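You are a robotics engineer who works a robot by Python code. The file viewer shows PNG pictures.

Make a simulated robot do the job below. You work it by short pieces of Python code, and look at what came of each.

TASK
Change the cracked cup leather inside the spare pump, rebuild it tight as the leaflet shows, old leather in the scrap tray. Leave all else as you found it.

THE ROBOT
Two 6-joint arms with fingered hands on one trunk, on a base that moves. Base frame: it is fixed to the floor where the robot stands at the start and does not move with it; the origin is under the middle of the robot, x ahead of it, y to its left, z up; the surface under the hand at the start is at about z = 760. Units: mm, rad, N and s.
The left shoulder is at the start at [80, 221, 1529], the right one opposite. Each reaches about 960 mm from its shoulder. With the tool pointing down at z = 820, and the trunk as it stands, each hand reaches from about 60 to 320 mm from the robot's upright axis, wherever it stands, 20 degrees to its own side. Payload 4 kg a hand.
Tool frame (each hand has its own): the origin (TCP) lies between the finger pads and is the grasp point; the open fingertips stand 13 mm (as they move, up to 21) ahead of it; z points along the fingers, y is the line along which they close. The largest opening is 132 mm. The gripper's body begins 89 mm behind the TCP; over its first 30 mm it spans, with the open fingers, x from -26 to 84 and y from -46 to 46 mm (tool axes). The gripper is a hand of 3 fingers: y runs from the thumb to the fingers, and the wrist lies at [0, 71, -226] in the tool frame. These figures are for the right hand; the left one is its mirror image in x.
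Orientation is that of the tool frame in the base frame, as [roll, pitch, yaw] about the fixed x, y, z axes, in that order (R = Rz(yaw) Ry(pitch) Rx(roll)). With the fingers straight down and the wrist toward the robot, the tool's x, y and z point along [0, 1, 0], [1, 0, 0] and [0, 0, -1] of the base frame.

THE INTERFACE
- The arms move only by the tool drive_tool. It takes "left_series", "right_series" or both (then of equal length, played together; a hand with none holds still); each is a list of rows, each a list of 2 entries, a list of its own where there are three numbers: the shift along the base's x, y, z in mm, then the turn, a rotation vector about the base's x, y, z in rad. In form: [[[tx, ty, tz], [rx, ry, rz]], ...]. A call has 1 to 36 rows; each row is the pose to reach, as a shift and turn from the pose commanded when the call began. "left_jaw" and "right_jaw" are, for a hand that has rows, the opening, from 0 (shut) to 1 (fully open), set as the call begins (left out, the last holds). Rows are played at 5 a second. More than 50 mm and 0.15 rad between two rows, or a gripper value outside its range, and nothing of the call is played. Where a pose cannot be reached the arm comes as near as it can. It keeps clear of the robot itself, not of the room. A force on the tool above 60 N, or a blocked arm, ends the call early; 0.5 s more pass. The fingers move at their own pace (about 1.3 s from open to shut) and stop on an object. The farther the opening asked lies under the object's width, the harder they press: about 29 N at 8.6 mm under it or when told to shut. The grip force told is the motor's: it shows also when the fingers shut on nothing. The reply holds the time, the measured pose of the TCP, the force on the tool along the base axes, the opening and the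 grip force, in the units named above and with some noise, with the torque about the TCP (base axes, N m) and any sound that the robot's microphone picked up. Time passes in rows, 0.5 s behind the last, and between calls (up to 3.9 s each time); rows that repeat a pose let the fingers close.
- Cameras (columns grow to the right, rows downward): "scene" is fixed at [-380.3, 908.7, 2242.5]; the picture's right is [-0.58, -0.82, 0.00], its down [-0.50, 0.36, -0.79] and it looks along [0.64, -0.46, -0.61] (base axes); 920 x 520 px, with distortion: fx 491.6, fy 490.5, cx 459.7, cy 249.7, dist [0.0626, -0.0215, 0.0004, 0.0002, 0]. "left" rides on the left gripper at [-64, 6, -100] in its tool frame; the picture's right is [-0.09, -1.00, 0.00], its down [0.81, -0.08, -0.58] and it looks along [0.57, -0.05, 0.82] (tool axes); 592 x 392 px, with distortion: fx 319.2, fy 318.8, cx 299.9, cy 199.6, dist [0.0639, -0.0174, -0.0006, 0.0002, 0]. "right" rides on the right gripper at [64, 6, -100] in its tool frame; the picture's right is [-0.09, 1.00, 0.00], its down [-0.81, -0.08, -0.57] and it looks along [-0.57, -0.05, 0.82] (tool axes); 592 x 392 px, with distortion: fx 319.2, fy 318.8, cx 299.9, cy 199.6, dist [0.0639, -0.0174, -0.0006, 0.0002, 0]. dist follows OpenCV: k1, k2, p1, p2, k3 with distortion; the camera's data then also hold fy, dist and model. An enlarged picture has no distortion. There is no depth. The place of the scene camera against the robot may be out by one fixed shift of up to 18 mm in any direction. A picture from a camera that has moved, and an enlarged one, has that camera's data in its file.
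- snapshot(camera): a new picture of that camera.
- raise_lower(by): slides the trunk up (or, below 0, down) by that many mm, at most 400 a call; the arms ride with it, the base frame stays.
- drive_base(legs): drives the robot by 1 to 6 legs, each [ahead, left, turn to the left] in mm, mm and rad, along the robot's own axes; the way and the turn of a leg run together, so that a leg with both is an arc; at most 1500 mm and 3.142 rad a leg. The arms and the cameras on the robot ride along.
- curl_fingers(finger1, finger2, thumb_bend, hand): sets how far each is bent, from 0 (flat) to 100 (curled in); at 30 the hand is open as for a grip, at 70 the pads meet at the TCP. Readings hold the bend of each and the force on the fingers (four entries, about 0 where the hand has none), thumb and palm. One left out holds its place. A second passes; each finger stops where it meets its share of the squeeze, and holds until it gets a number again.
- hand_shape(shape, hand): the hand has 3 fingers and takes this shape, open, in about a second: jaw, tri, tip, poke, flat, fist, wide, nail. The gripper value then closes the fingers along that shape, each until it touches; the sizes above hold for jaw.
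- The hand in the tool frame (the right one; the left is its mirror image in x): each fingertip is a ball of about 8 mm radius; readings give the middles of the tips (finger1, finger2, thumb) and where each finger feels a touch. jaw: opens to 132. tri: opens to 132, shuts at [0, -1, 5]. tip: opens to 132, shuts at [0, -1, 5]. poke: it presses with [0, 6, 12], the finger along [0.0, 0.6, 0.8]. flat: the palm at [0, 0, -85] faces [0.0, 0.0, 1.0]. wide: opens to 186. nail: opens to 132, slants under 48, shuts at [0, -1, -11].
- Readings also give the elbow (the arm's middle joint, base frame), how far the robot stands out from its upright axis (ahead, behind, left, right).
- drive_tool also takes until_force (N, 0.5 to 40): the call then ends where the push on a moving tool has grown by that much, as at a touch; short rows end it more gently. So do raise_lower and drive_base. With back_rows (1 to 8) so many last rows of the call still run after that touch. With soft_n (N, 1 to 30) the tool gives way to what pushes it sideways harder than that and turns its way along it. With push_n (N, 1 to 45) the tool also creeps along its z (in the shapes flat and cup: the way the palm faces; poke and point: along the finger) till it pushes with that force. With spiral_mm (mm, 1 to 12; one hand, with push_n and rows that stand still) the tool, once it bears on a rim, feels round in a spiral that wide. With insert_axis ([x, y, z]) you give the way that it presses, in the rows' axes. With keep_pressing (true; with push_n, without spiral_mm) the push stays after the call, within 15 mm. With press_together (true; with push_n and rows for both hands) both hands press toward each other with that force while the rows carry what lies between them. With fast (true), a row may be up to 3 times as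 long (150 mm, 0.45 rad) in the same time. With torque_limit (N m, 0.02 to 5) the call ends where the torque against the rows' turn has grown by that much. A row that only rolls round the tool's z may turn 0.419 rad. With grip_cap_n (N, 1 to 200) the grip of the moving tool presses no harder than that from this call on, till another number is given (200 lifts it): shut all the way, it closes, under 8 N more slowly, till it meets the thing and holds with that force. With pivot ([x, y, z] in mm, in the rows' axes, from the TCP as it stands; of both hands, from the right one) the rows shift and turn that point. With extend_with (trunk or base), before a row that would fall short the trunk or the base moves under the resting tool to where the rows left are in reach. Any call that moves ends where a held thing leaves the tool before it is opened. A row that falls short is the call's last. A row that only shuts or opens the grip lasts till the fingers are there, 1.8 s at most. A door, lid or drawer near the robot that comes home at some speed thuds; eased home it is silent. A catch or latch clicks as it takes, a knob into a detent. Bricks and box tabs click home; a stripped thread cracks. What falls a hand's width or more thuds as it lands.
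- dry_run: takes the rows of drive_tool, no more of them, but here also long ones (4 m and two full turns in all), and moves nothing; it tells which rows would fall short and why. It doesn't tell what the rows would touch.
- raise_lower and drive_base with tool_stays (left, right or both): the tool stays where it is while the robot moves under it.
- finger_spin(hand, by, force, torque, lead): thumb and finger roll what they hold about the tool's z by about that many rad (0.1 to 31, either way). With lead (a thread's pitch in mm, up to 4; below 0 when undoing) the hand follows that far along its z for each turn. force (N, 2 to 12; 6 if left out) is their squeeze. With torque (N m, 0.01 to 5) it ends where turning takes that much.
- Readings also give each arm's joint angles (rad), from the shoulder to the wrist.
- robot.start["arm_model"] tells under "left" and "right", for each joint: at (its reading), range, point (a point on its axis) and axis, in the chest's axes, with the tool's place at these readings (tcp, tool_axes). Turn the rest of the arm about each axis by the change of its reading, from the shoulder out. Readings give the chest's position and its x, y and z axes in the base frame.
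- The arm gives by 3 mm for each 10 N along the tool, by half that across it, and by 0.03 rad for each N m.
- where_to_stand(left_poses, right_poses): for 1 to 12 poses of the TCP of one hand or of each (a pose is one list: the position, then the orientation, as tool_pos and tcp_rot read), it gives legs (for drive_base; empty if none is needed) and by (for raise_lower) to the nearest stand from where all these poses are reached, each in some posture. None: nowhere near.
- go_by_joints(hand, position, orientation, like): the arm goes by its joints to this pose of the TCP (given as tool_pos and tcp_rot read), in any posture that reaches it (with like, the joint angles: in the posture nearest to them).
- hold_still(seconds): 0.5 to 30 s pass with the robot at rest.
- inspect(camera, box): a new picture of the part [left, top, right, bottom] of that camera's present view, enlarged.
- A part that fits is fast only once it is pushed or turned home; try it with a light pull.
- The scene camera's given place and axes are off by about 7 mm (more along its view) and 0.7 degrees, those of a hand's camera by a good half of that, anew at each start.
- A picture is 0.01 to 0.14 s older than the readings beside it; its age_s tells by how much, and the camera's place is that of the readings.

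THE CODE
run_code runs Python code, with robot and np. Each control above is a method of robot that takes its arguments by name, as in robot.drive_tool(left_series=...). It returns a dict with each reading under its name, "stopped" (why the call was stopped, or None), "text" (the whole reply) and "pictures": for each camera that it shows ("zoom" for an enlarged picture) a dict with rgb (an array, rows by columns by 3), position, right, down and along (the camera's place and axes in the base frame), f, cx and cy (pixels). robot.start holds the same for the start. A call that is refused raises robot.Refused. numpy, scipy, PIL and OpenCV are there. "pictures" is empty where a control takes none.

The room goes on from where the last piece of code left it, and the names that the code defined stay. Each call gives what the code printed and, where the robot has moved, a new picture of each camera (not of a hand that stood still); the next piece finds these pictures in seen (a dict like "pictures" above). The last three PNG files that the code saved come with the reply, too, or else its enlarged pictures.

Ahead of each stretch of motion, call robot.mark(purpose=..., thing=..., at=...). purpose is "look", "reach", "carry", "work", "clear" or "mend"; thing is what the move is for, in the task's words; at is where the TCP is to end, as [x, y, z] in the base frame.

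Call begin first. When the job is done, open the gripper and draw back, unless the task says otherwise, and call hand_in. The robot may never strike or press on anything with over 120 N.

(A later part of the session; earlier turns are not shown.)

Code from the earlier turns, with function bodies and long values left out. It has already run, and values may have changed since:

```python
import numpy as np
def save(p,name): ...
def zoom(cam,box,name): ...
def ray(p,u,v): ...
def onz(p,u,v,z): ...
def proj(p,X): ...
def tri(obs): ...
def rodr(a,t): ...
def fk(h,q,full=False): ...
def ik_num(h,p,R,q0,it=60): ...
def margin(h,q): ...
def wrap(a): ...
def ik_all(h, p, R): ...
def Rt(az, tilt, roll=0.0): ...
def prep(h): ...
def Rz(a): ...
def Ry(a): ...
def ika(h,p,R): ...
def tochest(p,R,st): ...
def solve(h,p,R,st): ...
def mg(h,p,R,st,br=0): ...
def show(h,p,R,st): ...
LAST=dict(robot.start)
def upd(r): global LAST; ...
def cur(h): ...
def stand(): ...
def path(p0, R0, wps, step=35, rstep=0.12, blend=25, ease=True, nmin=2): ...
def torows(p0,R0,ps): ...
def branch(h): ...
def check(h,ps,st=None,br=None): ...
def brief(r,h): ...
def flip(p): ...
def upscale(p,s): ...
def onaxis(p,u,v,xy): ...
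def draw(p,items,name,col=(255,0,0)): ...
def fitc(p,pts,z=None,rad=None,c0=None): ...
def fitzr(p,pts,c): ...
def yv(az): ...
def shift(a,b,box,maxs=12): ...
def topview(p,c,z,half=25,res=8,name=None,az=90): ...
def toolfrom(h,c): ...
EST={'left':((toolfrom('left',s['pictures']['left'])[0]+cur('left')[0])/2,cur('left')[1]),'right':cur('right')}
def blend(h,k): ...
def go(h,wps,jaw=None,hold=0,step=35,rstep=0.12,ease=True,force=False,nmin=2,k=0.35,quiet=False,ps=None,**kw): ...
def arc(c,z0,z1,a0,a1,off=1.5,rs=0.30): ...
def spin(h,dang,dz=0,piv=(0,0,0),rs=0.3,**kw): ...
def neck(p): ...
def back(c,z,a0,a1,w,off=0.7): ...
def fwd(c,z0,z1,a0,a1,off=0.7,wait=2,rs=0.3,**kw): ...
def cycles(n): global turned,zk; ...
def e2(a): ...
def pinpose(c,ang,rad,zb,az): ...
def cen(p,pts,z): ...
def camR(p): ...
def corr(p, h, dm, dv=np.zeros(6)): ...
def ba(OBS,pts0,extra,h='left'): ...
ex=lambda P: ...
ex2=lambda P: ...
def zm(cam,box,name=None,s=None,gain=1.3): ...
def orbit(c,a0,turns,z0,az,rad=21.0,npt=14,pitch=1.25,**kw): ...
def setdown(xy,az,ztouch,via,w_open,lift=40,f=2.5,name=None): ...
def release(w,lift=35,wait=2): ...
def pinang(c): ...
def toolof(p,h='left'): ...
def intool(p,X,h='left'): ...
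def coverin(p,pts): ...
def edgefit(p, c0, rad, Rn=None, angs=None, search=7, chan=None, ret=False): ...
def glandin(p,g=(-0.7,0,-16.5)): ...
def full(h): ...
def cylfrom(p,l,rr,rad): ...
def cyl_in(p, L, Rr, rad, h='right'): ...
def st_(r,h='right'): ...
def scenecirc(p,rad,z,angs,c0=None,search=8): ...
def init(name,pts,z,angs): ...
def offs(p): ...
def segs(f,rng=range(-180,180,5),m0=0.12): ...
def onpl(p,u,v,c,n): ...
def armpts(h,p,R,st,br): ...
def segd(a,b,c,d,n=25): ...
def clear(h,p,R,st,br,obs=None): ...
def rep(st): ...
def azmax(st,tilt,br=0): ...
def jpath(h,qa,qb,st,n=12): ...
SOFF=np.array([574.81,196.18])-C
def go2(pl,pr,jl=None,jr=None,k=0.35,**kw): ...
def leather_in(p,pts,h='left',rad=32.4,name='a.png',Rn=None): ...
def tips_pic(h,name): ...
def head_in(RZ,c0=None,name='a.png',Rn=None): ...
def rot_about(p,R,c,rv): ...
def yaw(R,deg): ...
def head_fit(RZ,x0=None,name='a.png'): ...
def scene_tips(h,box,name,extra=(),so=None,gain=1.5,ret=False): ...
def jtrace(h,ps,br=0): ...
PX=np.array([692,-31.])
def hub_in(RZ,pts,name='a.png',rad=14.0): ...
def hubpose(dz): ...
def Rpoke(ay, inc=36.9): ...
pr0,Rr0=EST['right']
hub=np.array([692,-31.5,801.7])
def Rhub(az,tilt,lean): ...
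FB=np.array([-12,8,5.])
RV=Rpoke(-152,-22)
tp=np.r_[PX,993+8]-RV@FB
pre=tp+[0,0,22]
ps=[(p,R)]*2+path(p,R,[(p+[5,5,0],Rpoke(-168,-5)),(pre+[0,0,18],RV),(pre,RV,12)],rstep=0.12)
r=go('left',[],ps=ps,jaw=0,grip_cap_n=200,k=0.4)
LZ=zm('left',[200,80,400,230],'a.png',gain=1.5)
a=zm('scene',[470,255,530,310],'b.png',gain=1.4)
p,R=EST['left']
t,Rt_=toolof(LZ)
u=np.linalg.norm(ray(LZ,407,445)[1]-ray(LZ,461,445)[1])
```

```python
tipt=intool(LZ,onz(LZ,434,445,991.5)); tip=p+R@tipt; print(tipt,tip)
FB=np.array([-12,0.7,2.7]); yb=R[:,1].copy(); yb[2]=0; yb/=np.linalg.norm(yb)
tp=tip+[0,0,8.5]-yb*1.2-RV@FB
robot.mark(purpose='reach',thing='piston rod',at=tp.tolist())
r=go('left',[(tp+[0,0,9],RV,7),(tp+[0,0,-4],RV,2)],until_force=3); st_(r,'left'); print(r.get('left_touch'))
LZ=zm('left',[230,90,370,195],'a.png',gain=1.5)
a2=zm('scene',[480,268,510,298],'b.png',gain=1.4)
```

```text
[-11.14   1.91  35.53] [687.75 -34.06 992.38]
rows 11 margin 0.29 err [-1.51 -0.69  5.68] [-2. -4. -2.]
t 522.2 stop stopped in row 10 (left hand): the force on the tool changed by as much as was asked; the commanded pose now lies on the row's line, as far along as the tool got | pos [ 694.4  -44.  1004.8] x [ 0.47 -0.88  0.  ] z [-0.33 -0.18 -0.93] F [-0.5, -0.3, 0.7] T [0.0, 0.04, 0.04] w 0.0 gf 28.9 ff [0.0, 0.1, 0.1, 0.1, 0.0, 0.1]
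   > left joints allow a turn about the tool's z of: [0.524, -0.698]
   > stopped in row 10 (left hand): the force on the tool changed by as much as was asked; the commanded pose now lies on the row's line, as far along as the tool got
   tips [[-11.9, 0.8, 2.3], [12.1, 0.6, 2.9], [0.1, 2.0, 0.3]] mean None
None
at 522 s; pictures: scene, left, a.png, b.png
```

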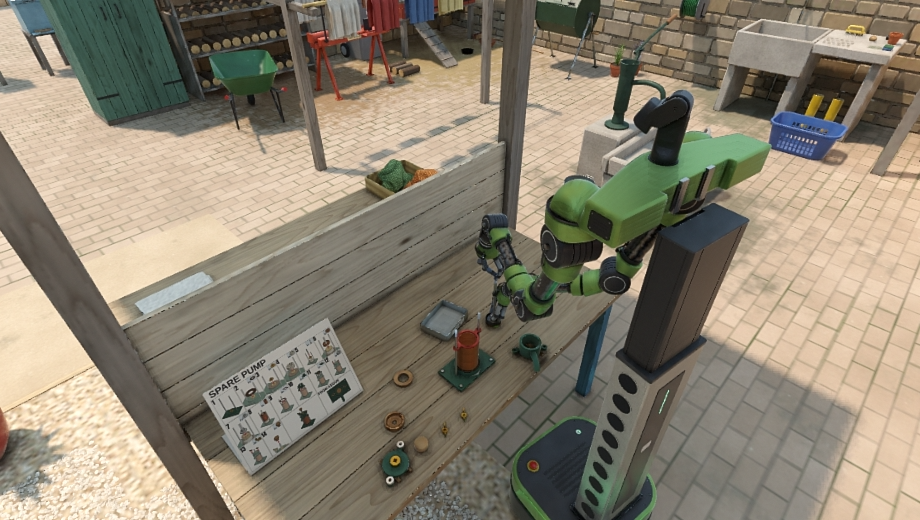

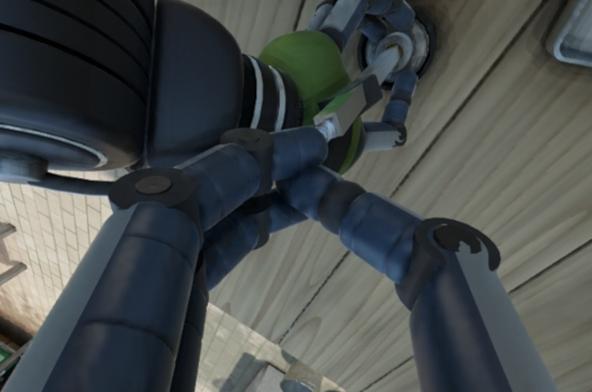

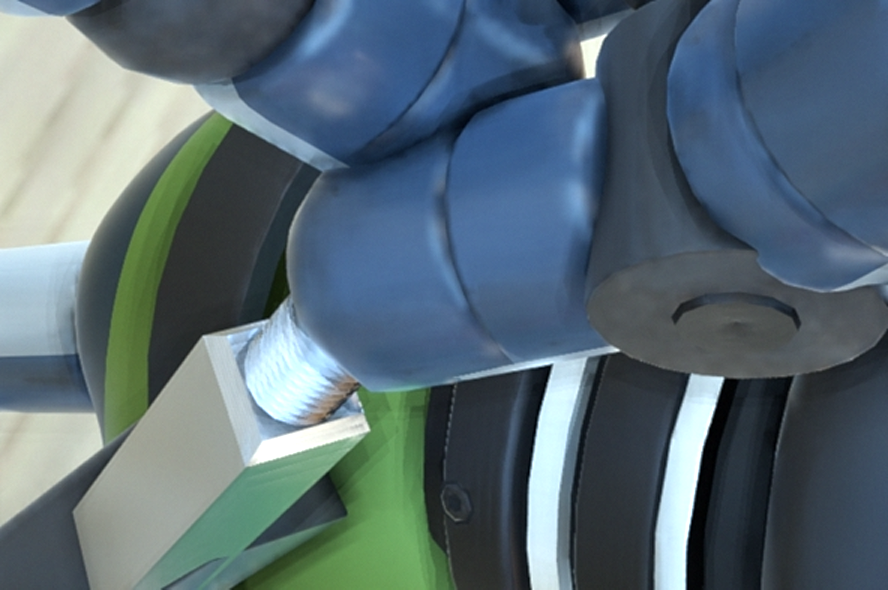

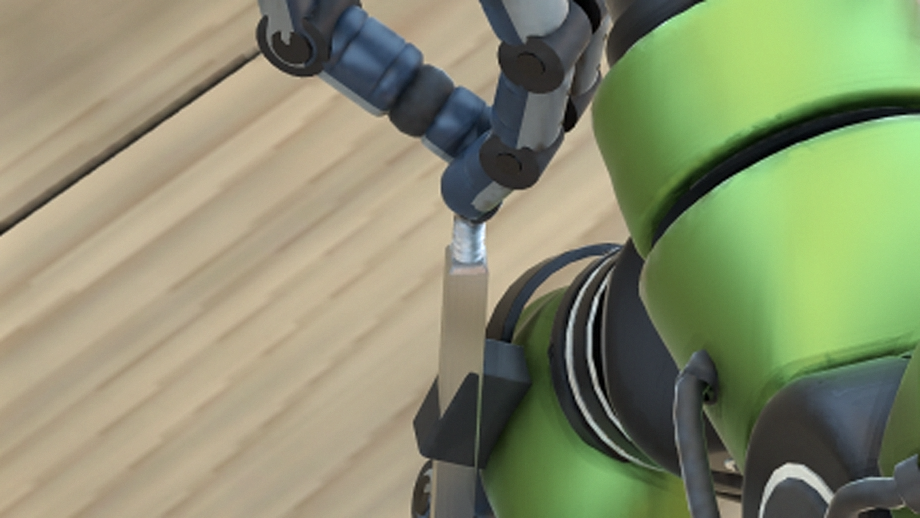

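```python
p,R=EST['left']; HOLD0=(p.copy(),R.copy())
robot.mark(purpose='work',thing='piston rod',at=(p+[0,0,-5]).tolist())
r=go('left',[],ps=[(p+[0,0,-z],R) for z in (1,2,3,4,5)],hold=2,k=0.0); st_(r,'left'); print(r.get('left_touch'))
LZ2=zm('left',[230,90,370,195],'a.png',gain=1.5)
a3=zm('scene',[480,268,510,298],'b.png',gain=1.4); print(shift(a2,a3,(440,235,492,300),15))
RZ=zm('right',[200,80,430,270],'c.png',gain=1.8)
```

```text
rows 7 margin 0.33 err [0.9 0.  4.4] [2. 1. 0.]
t 523.8 stop None | pos [ 695.3  -44.  1004.2] x [ 0.47 -0.88  0.  ] z [-0.33 -0.18 -0.93] F [-1.9, 0.1, 13.0] T [0.11, 0.13, 0.0] w 0.0 gf 29.0 ff [0.1, 0.0, 0.0, 0.0, 0.0, 0.0]
   > left joints allow a turn about the tool's z of: [0.524, -0.698]
   tips [[-11.9, 0.8, 2.3], [12.1, 0.6, 2.9], [0.1, 2.0, 0.3]] mean [-1.45, 0.39, 11.21]
None
(array([-1.11, -4.27]), 0.958)
at 524 s; pictures: scene, a.png, b.png, c.png
```

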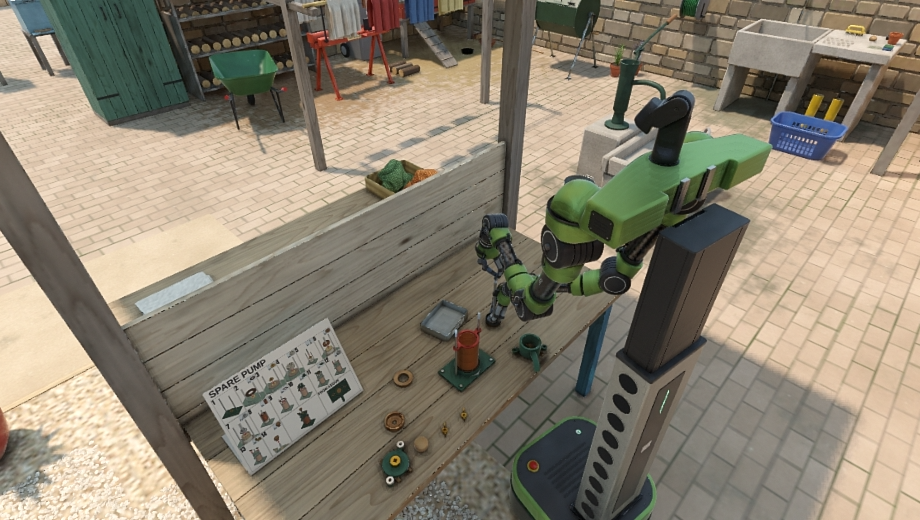

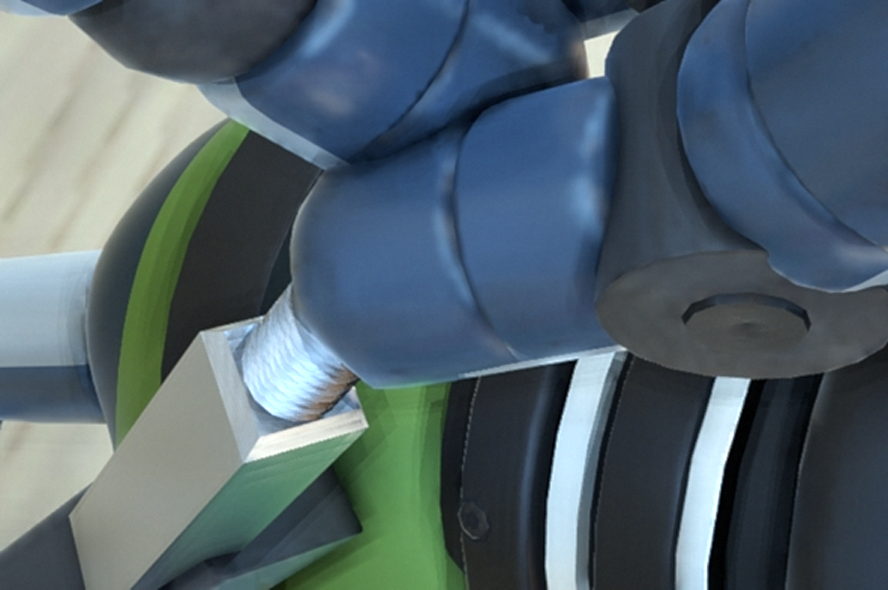

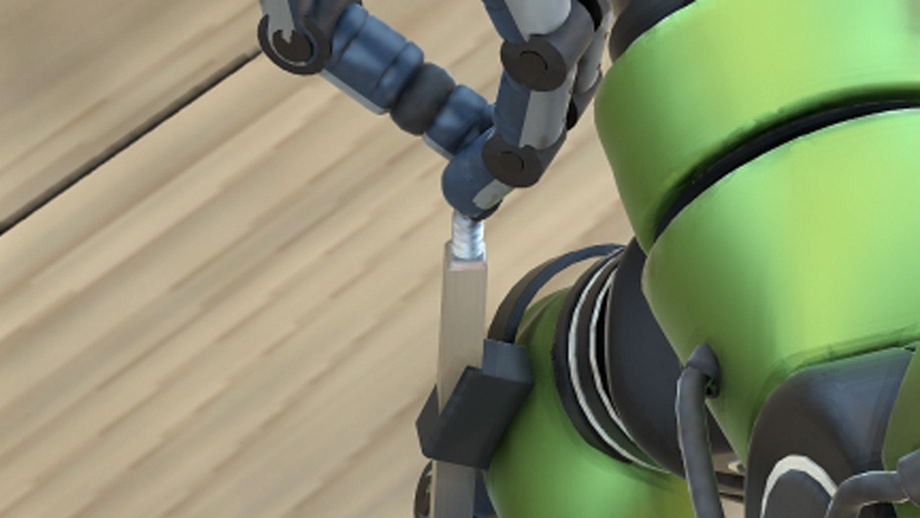

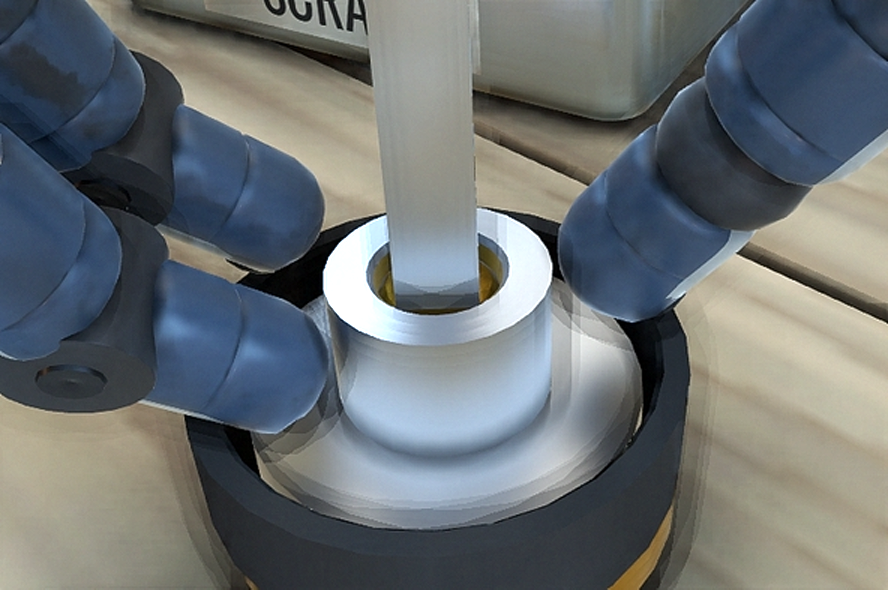

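```python
p,R=EST['right']; ht4,e=hub_in(RZ,[(323,280),(552,270),(437,345),(350,230),(520,222),(355,325),(520,320)],name=None); hub=p+R@ht4; print(ht4,e,hub)
RHL=Rhub(60,20,4)
def hubpose2(zl,Rq=RHL):   # zl: lower finger's centre against the hub's top
    g=hub-Rq@np.array([0,0.0,4.4]); g[2]+=hub[2]+zl-(g+Rq@np.array([12,21,4.8]))[2]; return g
robot.mark(purpose='reach',thing='follower',at=hubpose2(-8).tolist())
r=go('right',[],ps=[(hubpose2(-6.5),Rhub(60,20,2))]+[(hubpose2(z),RHL) for z in (-7,-7.8,-8.4)],hold=1,k=0.1); st_(r); print(r.get('right_touch'),LAST['left_contact_force'])
r=go('right',[],hold=8,jaw=8/132,grip_cap_n=20,k=0.1); st_(r); print(r.get('right_touch'),LAST['left_contact_force'])
FG0=zm('right',[200,60,430,270],'a.png',gain=1.8)
```

```text
[1.05 1.67 1.47] 0.23 [689.26 -32.53 801.02]
rows 5 margin 0.60 err [ 1.24 -0.82  1.95] [ 5. -7. -1.]
t 525.2 stop None | pos [690.  -34.8 801.7] x [-0.49 -0.8  -0.35] z [ 0.12  0.33 -0.94] F [0.3, 0.5, 4.7] T [-0.04, 0.13, -0.03] w 29.4 gf 0.0 ff [4.2, 0.0, 0.1, 0.1, 0.8, 0.0]
   > right joints allow a turn about the tool's z of: [0.349, -0.698]
   tips [[11.7, 21.9, 5.1], [-12.3, 22.5, 4.9], [-0.2, -22.5, 3.7]] mean None
[[16.4, 28.1, 9.9], None, [5.1, -29.0, 10.2]] [-1.3, 1.0, 10.9]
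rows 8 margin 0.60 err [ 1.71 -1.14 -0.04] [ 1. -4. -0.]
t 527.2 stop None | pos [690.6 -35.2 799.9] x [-0.49 -0.8  -0.34] z [ 0.12  0.33 -0.94] F [3.7, 0.9, 0.1] T [0.01, 0.01, 0.05] w 25.0 gf 20.1 ff [8.3, 5.9, 0.0, 0.0, 16.9, 0.0]
   > right joints allow a turn about the tool's z of: [0.349, -0.698]
   tips [[11.9, 16.5, 3.6], [-12.4, 15.6, 2.9], [-0.1, -18.8, 3.8]] mean [3.08, -0.3, 0.81]
[[10.5, 11.0, 4.3], [-9.3, 10.4, 3.6], [2.4, -12.6, 1.8]] [-1.6, -0.1, 11.3]
at 527 s; pictures: scene, right, a.png
```

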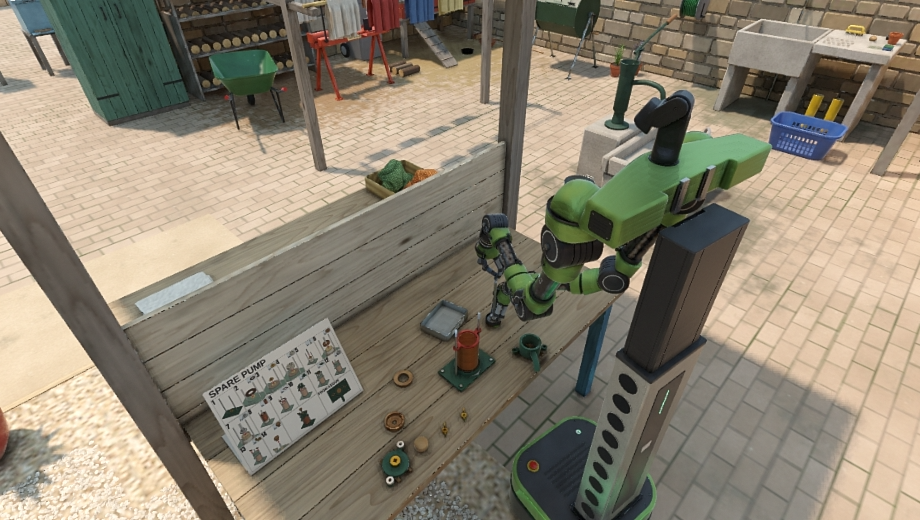

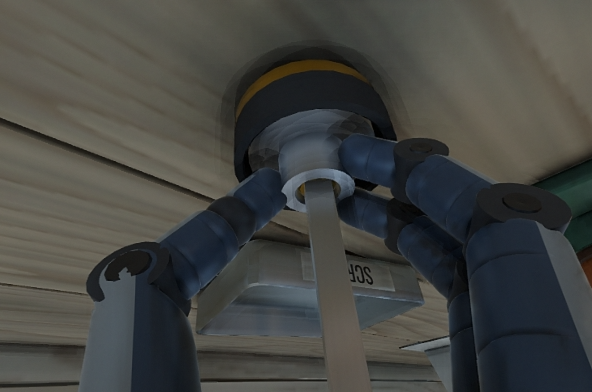

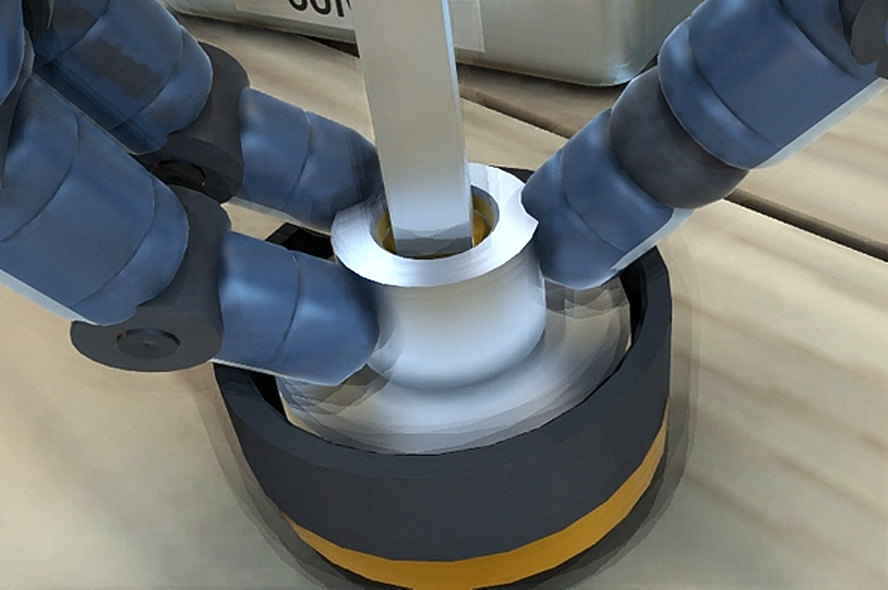

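```python
p,R=EST['right']; p=p+[0.9,0,0]; FOL_OFF=(p.copy(),R.copy())
robot.mark(purpose='work',thing='follower',at=(p+[0,0,6]).tolist())
r=go('right',[],ps=[(p+[0,0,z],R) for z in (1,2,3,4,5,6)],hold=2,k=0.0); st_(r); print(r.get('right_touch'),'LEFT',LAST['left_contact_force'],LAST.get('left_mean force'),LAST['left_tool_pos'])
FG1=zm('right',[200,60,430,270],'a.png',gain=1.8)
a3=zm('scene',[480,268,510,298],'b.png',gain=1.4)
```

```text
rows 8 margin 0.60 err [ 0.54 -0.62 -0.04] [ 1. -4. -2.]
t 528.9 stop None | pos [690.5 -34.8 805.9] x [-0.49 -0.8  -0.34] z [ 0.12  0.33 -0.94] F [0.9, 0.0, -1.9] T [0.03, 0.01, -0.02] w 22.6 gf 19.9 ff [9.6, 7.1, 0.0, 0.0, 16.9, 0.0]
   > right joints allow a turn about the tool's z of: [0.175, -0.698]
   > heard: pop
   tips [[11.5, 17.5, 5.0], [-12.6, 16.4, 4.1], [0.0, -18.6, 3.0]] mean [1.51, 0.0, -2.36]
[[9.8, 12.3, 5.0], [-8.3, 10.9, 3.6], [1.5, -12.4, 3.5]] LEFT [-0.5, -0.1, 10.3] [-1.43, 0.05, 11.01] [695.3, -44.0, 1004.2]
at 529 s; pictures: scene, right, a.png, b.png
```

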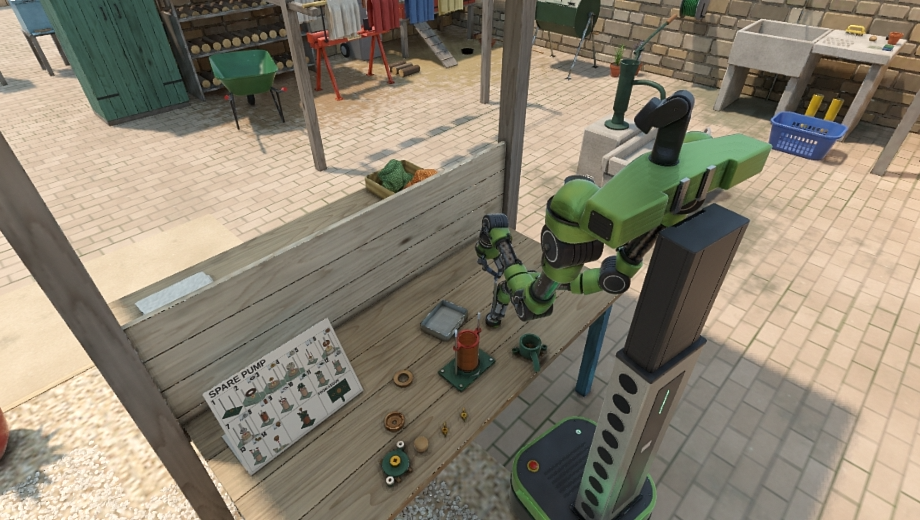

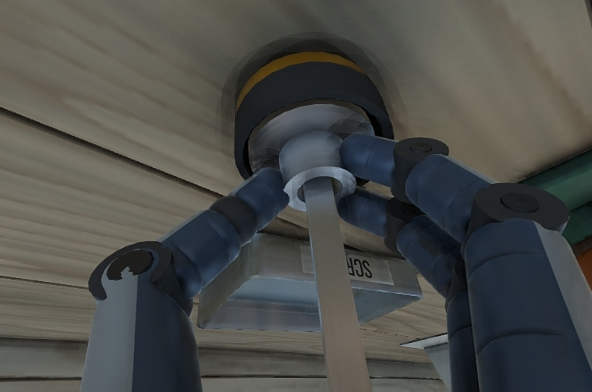

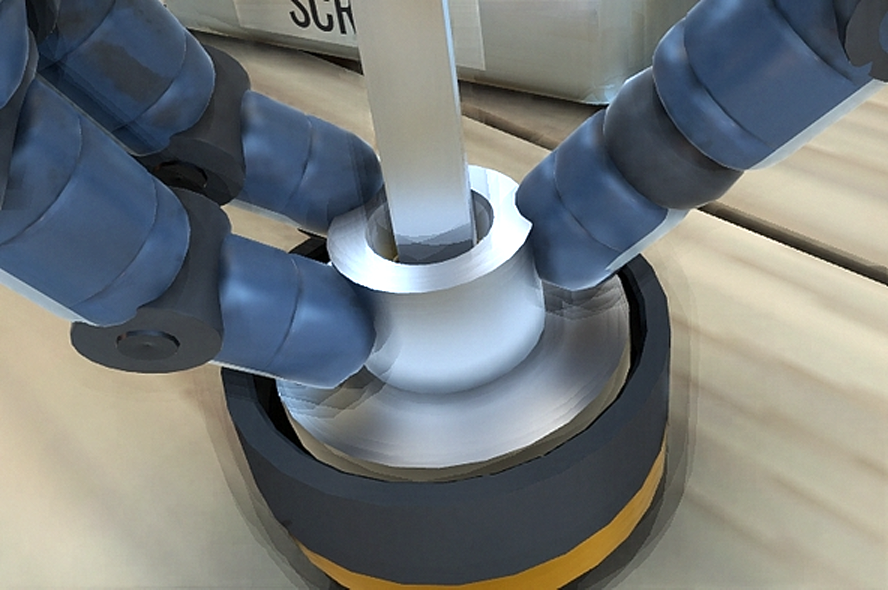

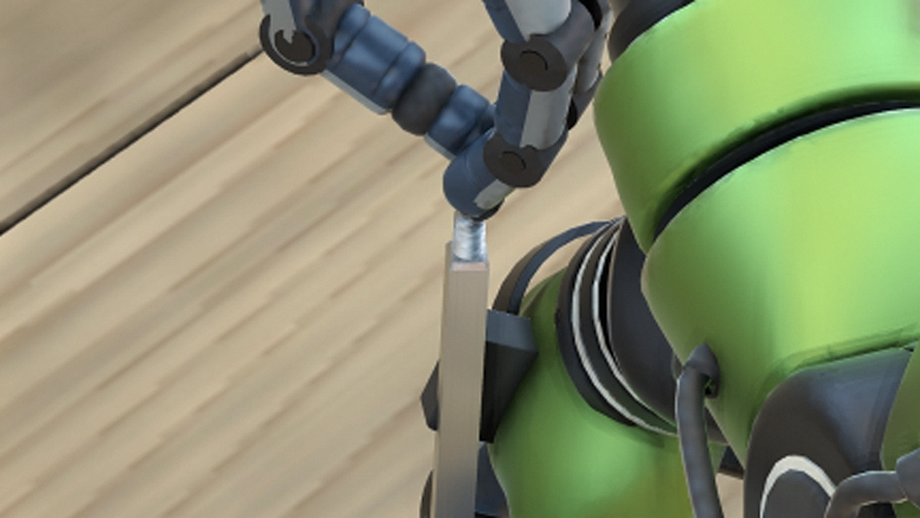

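```python
p,R=EST['right']; p=p+[0.5,0,0]
robot.mark(purpose='carry',thing='follower',at=(p+[0,0,30]).tolist())
r=go('right',[(p+[0,0,30],R,5)],hold=2,k=0.15,grip_cap_n=14); st_(r); print(r.get('right_touch'),'LEFT',LAST['left_contact_force'],LAST.get('left_mean force'))
FG2=zm('right',[200,30,430,270],'a.png',gain=1.8)
FG2b=zm('right',[200,60,430,270],None,gain=1.8); print(shift(FG1,FG2b,(325,200,535,300),15),shift(FG1,FG2b,(370,330,560,400),15))
```

```text
rows 10 margin 0.64 err [ 1.04  0.38 -0.44] [ 1. -4. -2.]
t 531.9 stop None | pos [691.5 -33.8 835.5] x [-0.49 -0.8  -0.34] z [ 0.12  0.33 -0.94] F [-0.7, -1.2, -2.0] T [-0.04, 0.02, -0.02] w 22.3 gf 14.0 ff [7.7, 4.4, 0.1, 0.1, 11.9, 0.0]
   > right joints allow a turn about the tool's z of: [0.0, -0.698]
   tips [[11.8, 17.9, 4.6], [-12.6, 16.4, 4.1], [0.0, -18.6, 3.0]] mean [-0.11, -0.45, -1.5]
[[10.4, 12.1, 5.0], [-8.9, 10.7, 3.6], [2.3, -11.9, 2.6]] LEFT [-1.6, 0.1, 10.6] [-1.03, 0.58, 10.92]
(array([0.04, 1.6 ]), 0.96) (array([-0.76,  2.35]), 0.989)
at 532 s; pictures: scene, right, a.png
```

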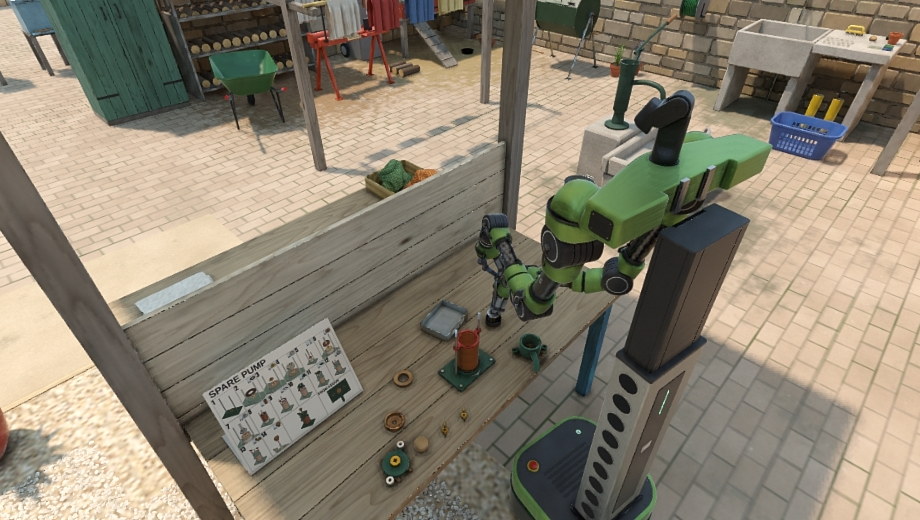

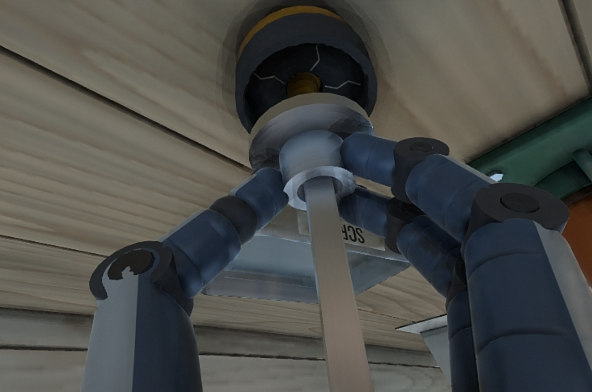

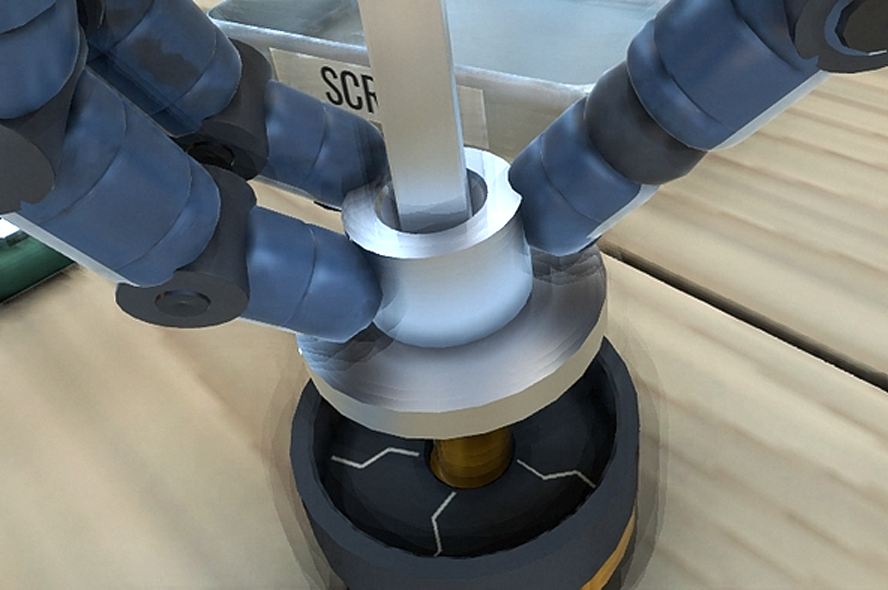

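```python
p,R=EST['left']; LW=np.array([655,125,1075.]); RLW=Rt(-35,20,0)
ps=path(p,R,[(p+[0,0,12],R,5),(p+[4,12,45],R,20),(LW,RLW,30)]); print(check('left',ps).round(2))
robot.mark(purpose='clear',thing='piston rod',at=LW.tolist())
r=go('left',[],ps=ps,k=0.5)
p,R=EST['right']; top=np.r_[p[:2],1022]
d=robot.dry_run(right_series=torows(p,R,[(top,R),(top+[0,0,25],R)])); print(d['text'][:150])
robot.mark(purpose='carry',thing='follower',at=top.tolist())
r=go('right',[(np.r_[p[:2],930],R,5)],k=0.1,until_force=3.5); st_(r)
FG3=zm('right',[200,60,430,270],'a.png',gain=1.8); print(shift(FG2b,FG3,(325,200,535,300),15),shift(FG2b,FG3,(370,330,560,400),15))
SPi=zm('scene',[470,265,540,335],'b.png',gain=1.4)
```

```text
[0.34 0.33 0.31 0.27 0.23 0.25 0.28 0.32 0.37 0.4  0.33 0.31]
rows 12 margin 0.23 err [0.1 1.3 0.8] [-4.  9.  3.]
t 534.8 stop None | pos [ 655.1  126.3 1075.8] x [ 0.77 -0.54  0.34] z [ 0.27 -0.2  -0.94] F [0.7, 0.5, -0.4] T [-0.02, 0.0, -0.01] w 0.0 gf 28.3 ff [0.0, 0.0, 0.0, 0.0, 0.1, 0.1]
   > left joints allow a turn about the tool's z of: [0.698, -0.698]
every row is in reach
right fingertips at the last pose, as now bent (base frame): [[670.0, -32.0, 1039.0], [683.0, -15.0, 1048.0], [706.0, -41.0, 104
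rows 20 margin 0.77 err [ 1.09  1.72 -0.3 ] [ 1. -3. -2.]
t 539.5 stop None | pos [691.7 -32.4 929.7] x [-0.49 -0.8  -0.34] z [ 0.12  0.33 -0.94] F [0.1, 0.6, -1.3] T [-0.01, 0.01, 0.04] w 22.3 gf 13.5 ff [8.4, 4.1, 0.0, 0.1, 12.1, 0.0]
   > right joints allow a turn about the tool's z of: [1.571, -0.873]
   tips [[12.6, 16.7, 4.4], [-12.6, 16.4, 4.1], [0.1, -19.4, 3.3]] mean None
(array([3.66, 0.33]), 0.983) (array([2.5 , 0.63]), 0.996)
at 539 s; pictures: scene, right, left, a.png, b.png
```

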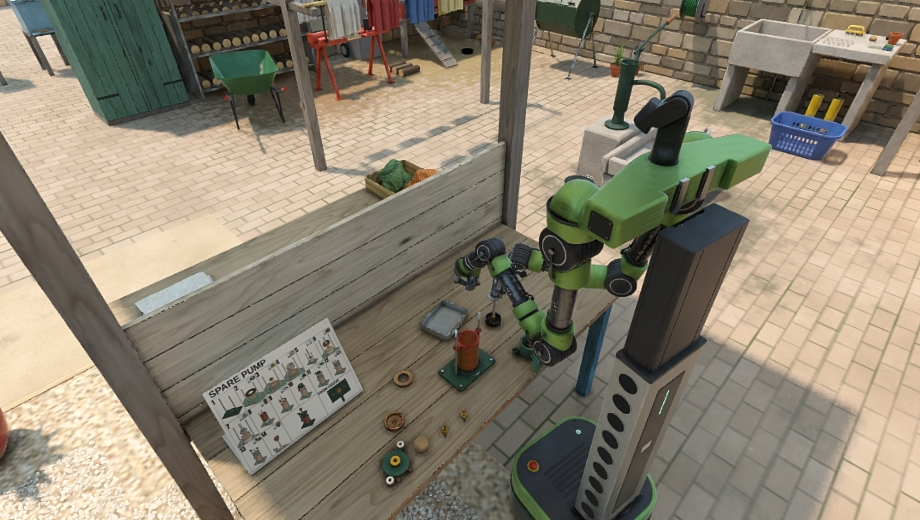

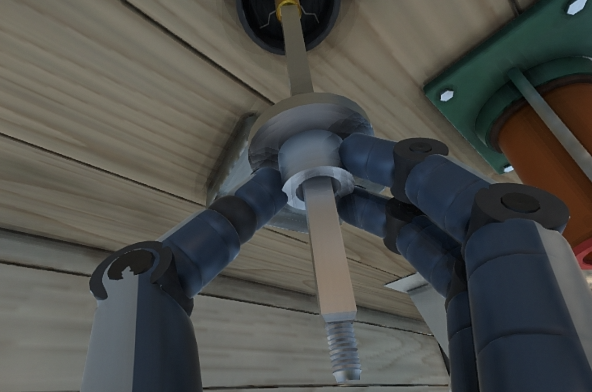

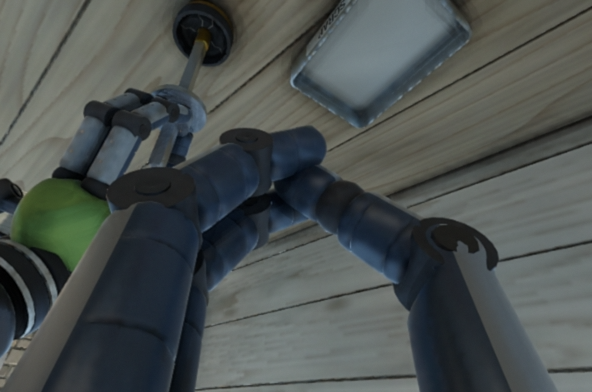

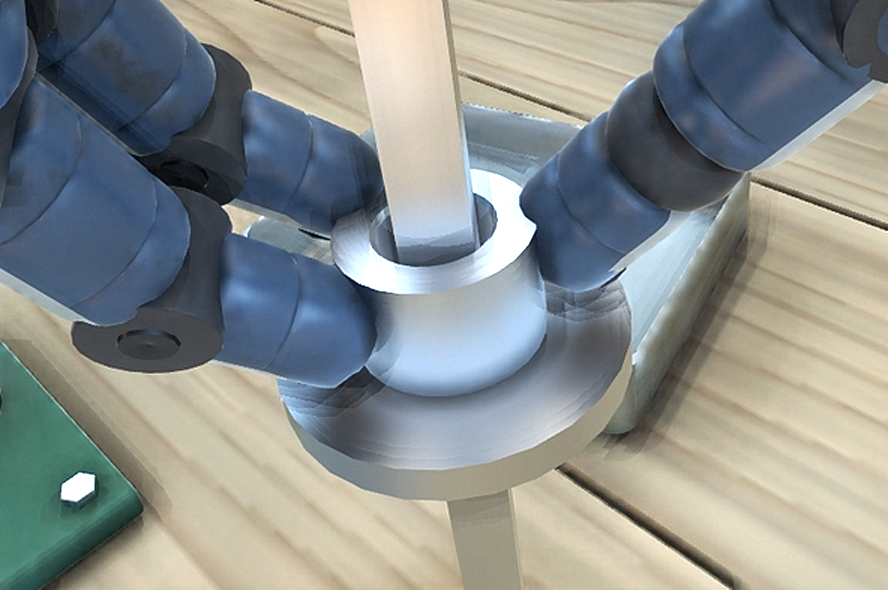

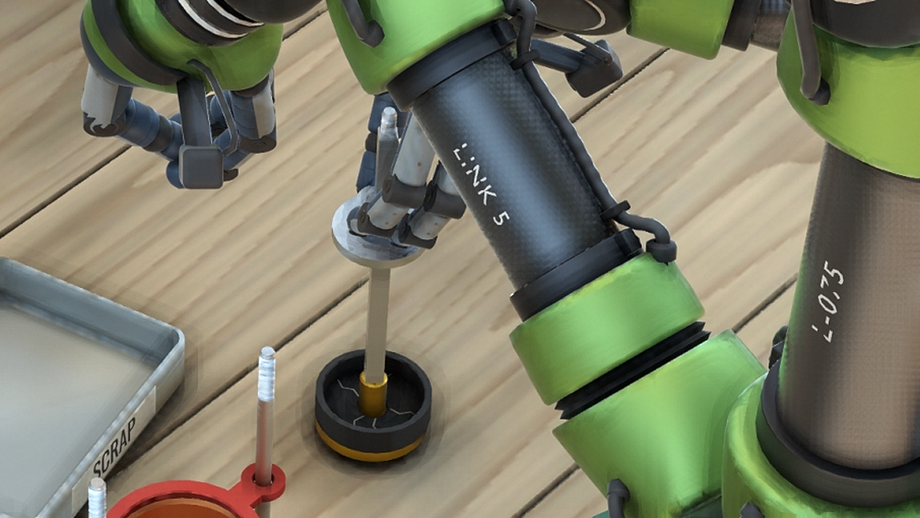

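```python
import dis
S=robot.snapshot(camera='scene'); save(S['pictures']['scene'],'s.png')
print({k:(np.round(v,2) if isinstance(v,(list,np.ndarray)) and k!='pictures' else v) for k,v in S.items() if k not in('pictures','text')})
a=zm('right',[0,0,592,392],'r.png')
b=zm('left',[0,0,592,392],'l.png')
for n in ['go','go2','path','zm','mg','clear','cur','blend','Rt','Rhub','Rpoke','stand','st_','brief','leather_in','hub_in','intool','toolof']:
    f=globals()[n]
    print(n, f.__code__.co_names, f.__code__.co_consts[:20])
```

```text
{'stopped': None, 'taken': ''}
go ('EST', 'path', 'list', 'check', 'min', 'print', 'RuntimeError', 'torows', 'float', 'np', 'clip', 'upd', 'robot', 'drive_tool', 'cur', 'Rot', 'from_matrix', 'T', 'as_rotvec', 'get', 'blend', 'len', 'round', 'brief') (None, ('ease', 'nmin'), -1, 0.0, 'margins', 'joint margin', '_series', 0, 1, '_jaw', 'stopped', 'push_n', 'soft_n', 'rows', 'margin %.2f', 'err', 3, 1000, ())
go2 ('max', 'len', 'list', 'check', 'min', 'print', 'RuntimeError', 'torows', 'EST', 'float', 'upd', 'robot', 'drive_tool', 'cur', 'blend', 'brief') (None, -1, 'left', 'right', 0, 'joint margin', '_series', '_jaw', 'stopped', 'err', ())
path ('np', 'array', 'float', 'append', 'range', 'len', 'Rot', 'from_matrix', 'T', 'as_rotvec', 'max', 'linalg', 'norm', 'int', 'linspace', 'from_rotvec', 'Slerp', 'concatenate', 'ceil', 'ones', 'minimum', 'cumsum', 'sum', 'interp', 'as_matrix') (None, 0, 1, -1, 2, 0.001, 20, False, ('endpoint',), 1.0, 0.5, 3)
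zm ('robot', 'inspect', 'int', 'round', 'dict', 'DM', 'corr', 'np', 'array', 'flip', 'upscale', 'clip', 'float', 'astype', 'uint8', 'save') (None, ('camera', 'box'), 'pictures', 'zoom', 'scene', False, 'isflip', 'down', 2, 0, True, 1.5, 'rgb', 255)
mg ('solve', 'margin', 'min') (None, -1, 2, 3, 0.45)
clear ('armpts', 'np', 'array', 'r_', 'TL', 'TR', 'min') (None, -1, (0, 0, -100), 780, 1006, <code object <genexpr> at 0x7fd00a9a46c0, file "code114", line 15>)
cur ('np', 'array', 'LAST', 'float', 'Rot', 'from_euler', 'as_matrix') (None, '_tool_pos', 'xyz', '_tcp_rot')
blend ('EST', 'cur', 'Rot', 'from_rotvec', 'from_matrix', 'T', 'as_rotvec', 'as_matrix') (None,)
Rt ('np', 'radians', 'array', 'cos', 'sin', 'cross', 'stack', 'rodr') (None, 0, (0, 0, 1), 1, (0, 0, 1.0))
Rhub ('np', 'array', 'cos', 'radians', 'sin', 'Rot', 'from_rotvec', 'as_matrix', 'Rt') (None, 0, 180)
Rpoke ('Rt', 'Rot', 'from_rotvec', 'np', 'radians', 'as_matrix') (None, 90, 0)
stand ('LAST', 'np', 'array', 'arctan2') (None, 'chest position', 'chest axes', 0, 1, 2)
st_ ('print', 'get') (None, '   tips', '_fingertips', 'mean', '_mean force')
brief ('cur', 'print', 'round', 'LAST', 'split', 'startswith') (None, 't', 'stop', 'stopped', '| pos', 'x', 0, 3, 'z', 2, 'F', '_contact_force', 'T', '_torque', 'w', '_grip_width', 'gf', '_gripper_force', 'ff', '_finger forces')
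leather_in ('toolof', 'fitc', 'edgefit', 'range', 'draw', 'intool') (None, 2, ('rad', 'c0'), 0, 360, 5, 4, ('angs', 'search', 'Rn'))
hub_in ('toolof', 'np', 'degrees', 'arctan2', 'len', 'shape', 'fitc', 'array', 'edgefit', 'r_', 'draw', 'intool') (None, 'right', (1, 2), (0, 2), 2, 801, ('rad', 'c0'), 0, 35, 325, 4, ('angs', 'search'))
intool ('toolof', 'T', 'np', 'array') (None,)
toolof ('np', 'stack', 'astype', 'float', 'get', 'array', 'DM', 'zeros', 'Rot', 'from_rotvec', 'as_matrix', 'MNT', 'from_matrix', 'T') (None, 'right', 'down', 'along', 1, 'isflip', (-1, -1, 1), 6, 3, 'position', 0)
at 539 s; pictures: s.png, r.png, l.png
```

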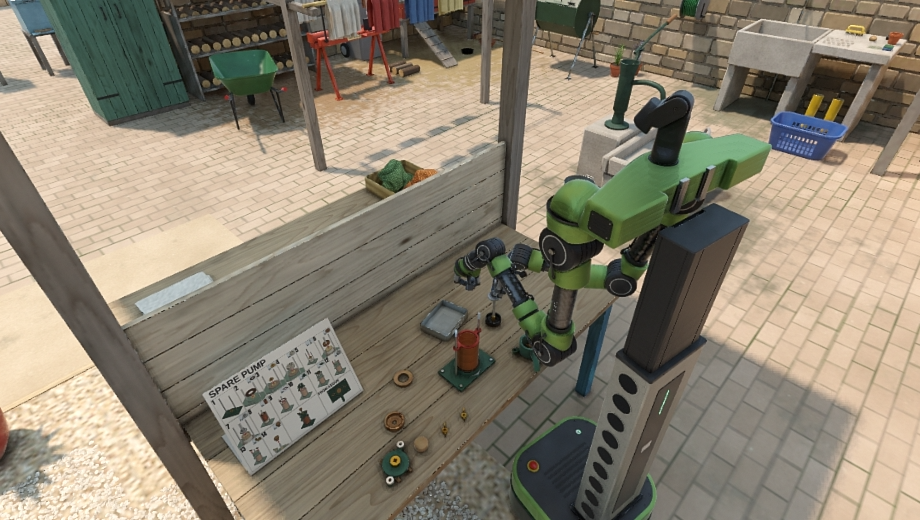

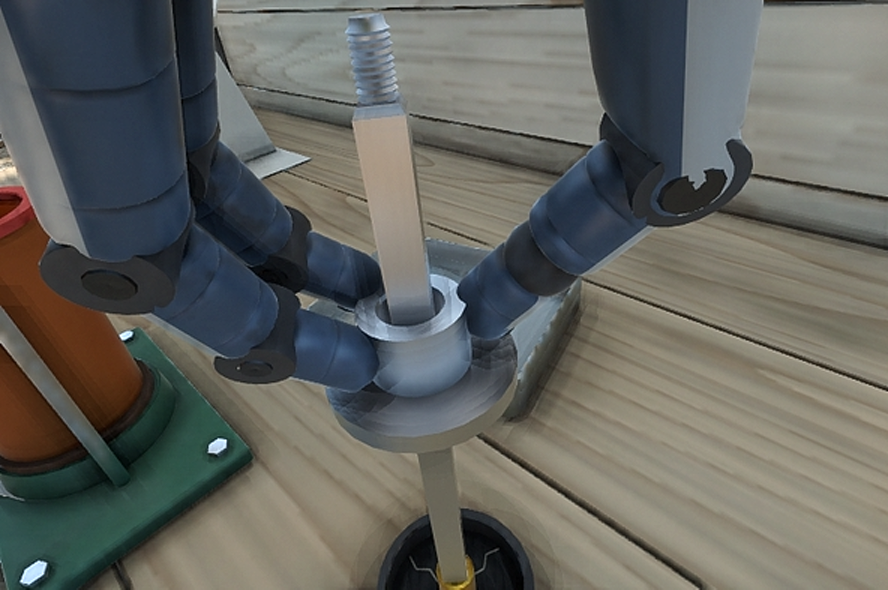

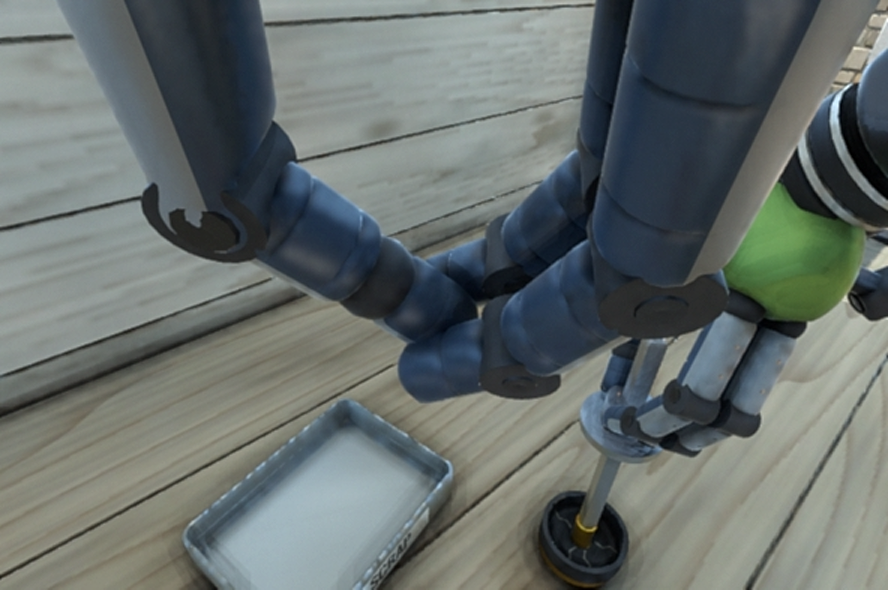

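```python
robot.mark(purpose='carry', thing='follower', at=[690.7,-34,1022])
r=go('right',[(np.array([690.7,-34,1022.]),RHL)],step=18)
FHI=zm('right',[200,60,430,391],'a.png')
FHIL=zm('left',[330,150,500,391],'b.png')
```

```text
rows 7 margin 0.60 err [ 0.6  0.2 -2.2] [ 1. -5. -2.]
t 541.9 stop None | pos [ 691.3  -33.8 1019.8] x [-0.49 -0.8  -0.34] z [ 0.12  0.33 -0.94] F [-0.1, -0.1, -1.8] T [0.03, -0.03, 0.02] w 22.3 gf 13.7 ff [8.5, 4.2, 0.1, 0.0, 11.7, 0.0]
   > right joints allow a turn about the tool's z of: [0.873, -0.873]
at 542 s; pictures: scene, right, a.png, b.png
```

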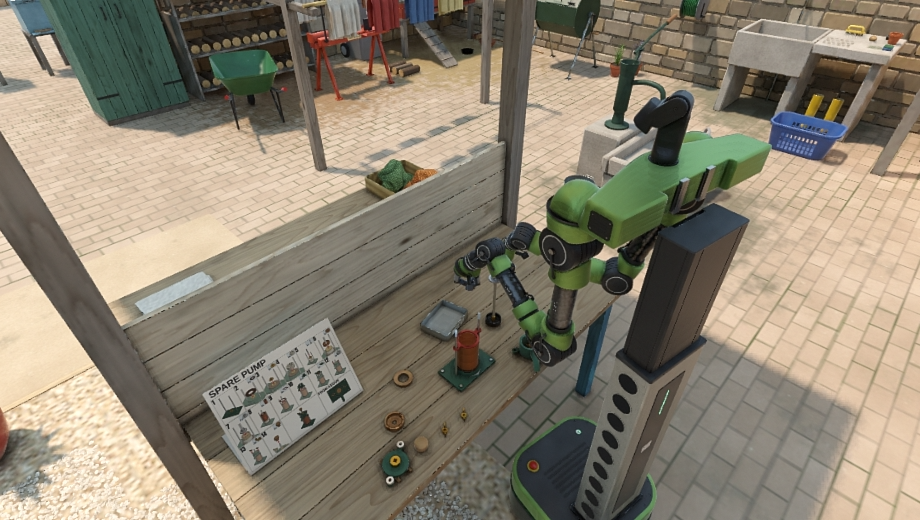

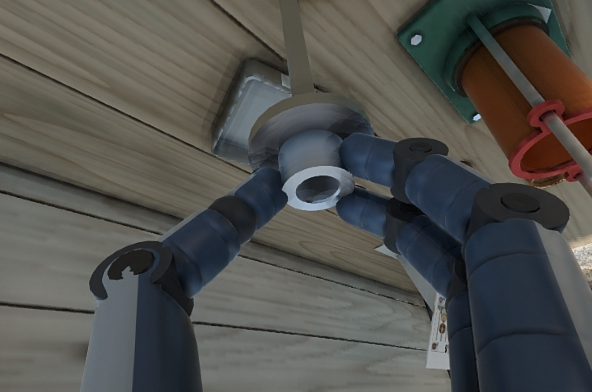

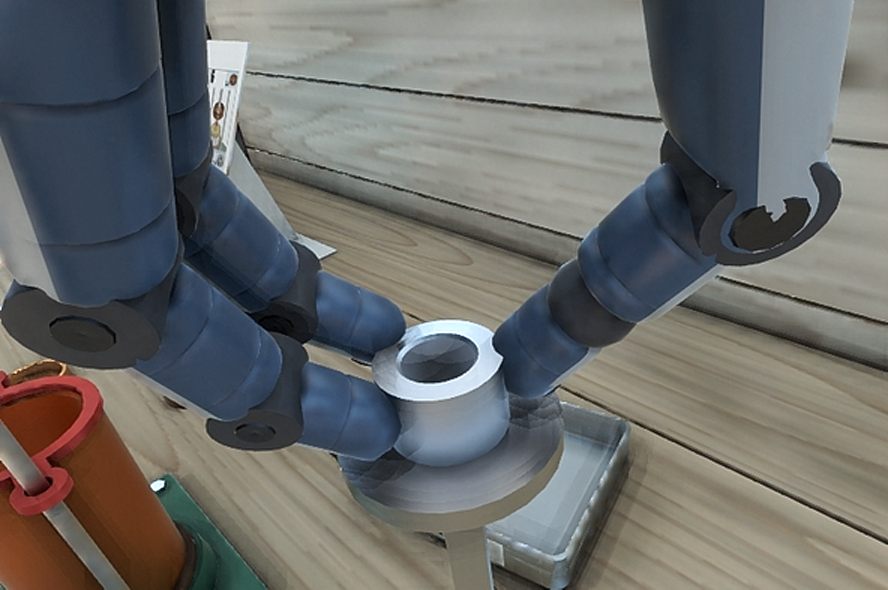

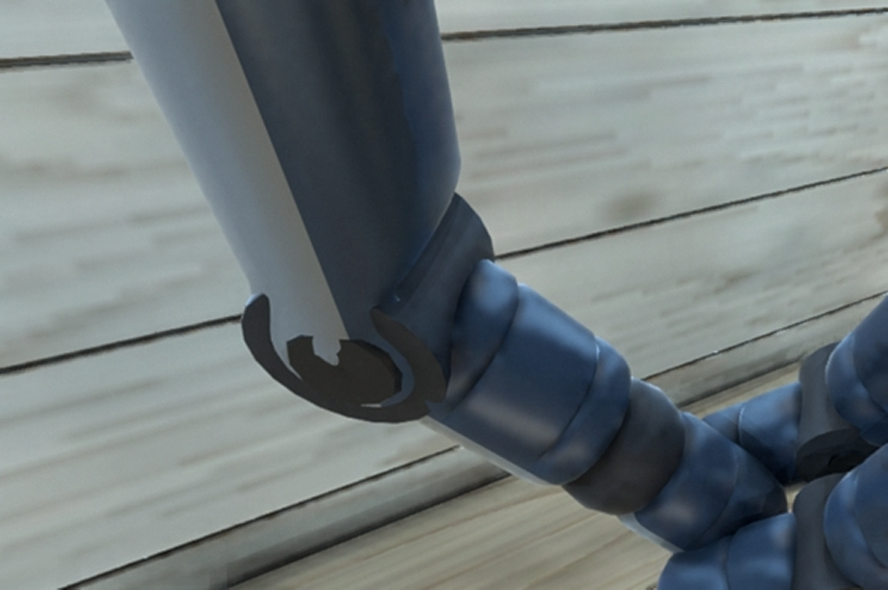

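```python
FOL_HI=(EST['right'][0].copy(),EST['right'][1].copy())
FHIL=zm('left',[40,60,260,260],'b.png')
FHIR=zm('right',[220,0,420,230],'a.png')
print(FOL_HI)
```

```text
(array([ 690.91,  -33.93, 1021.23]), array([[-0.49, -0.86,  0.12],
       [-0.8 ,  0.5 ,  0.33],
       [-0.34,  0.07, -0.94]]))
at 542 s; pictures: b.png, a.png
```

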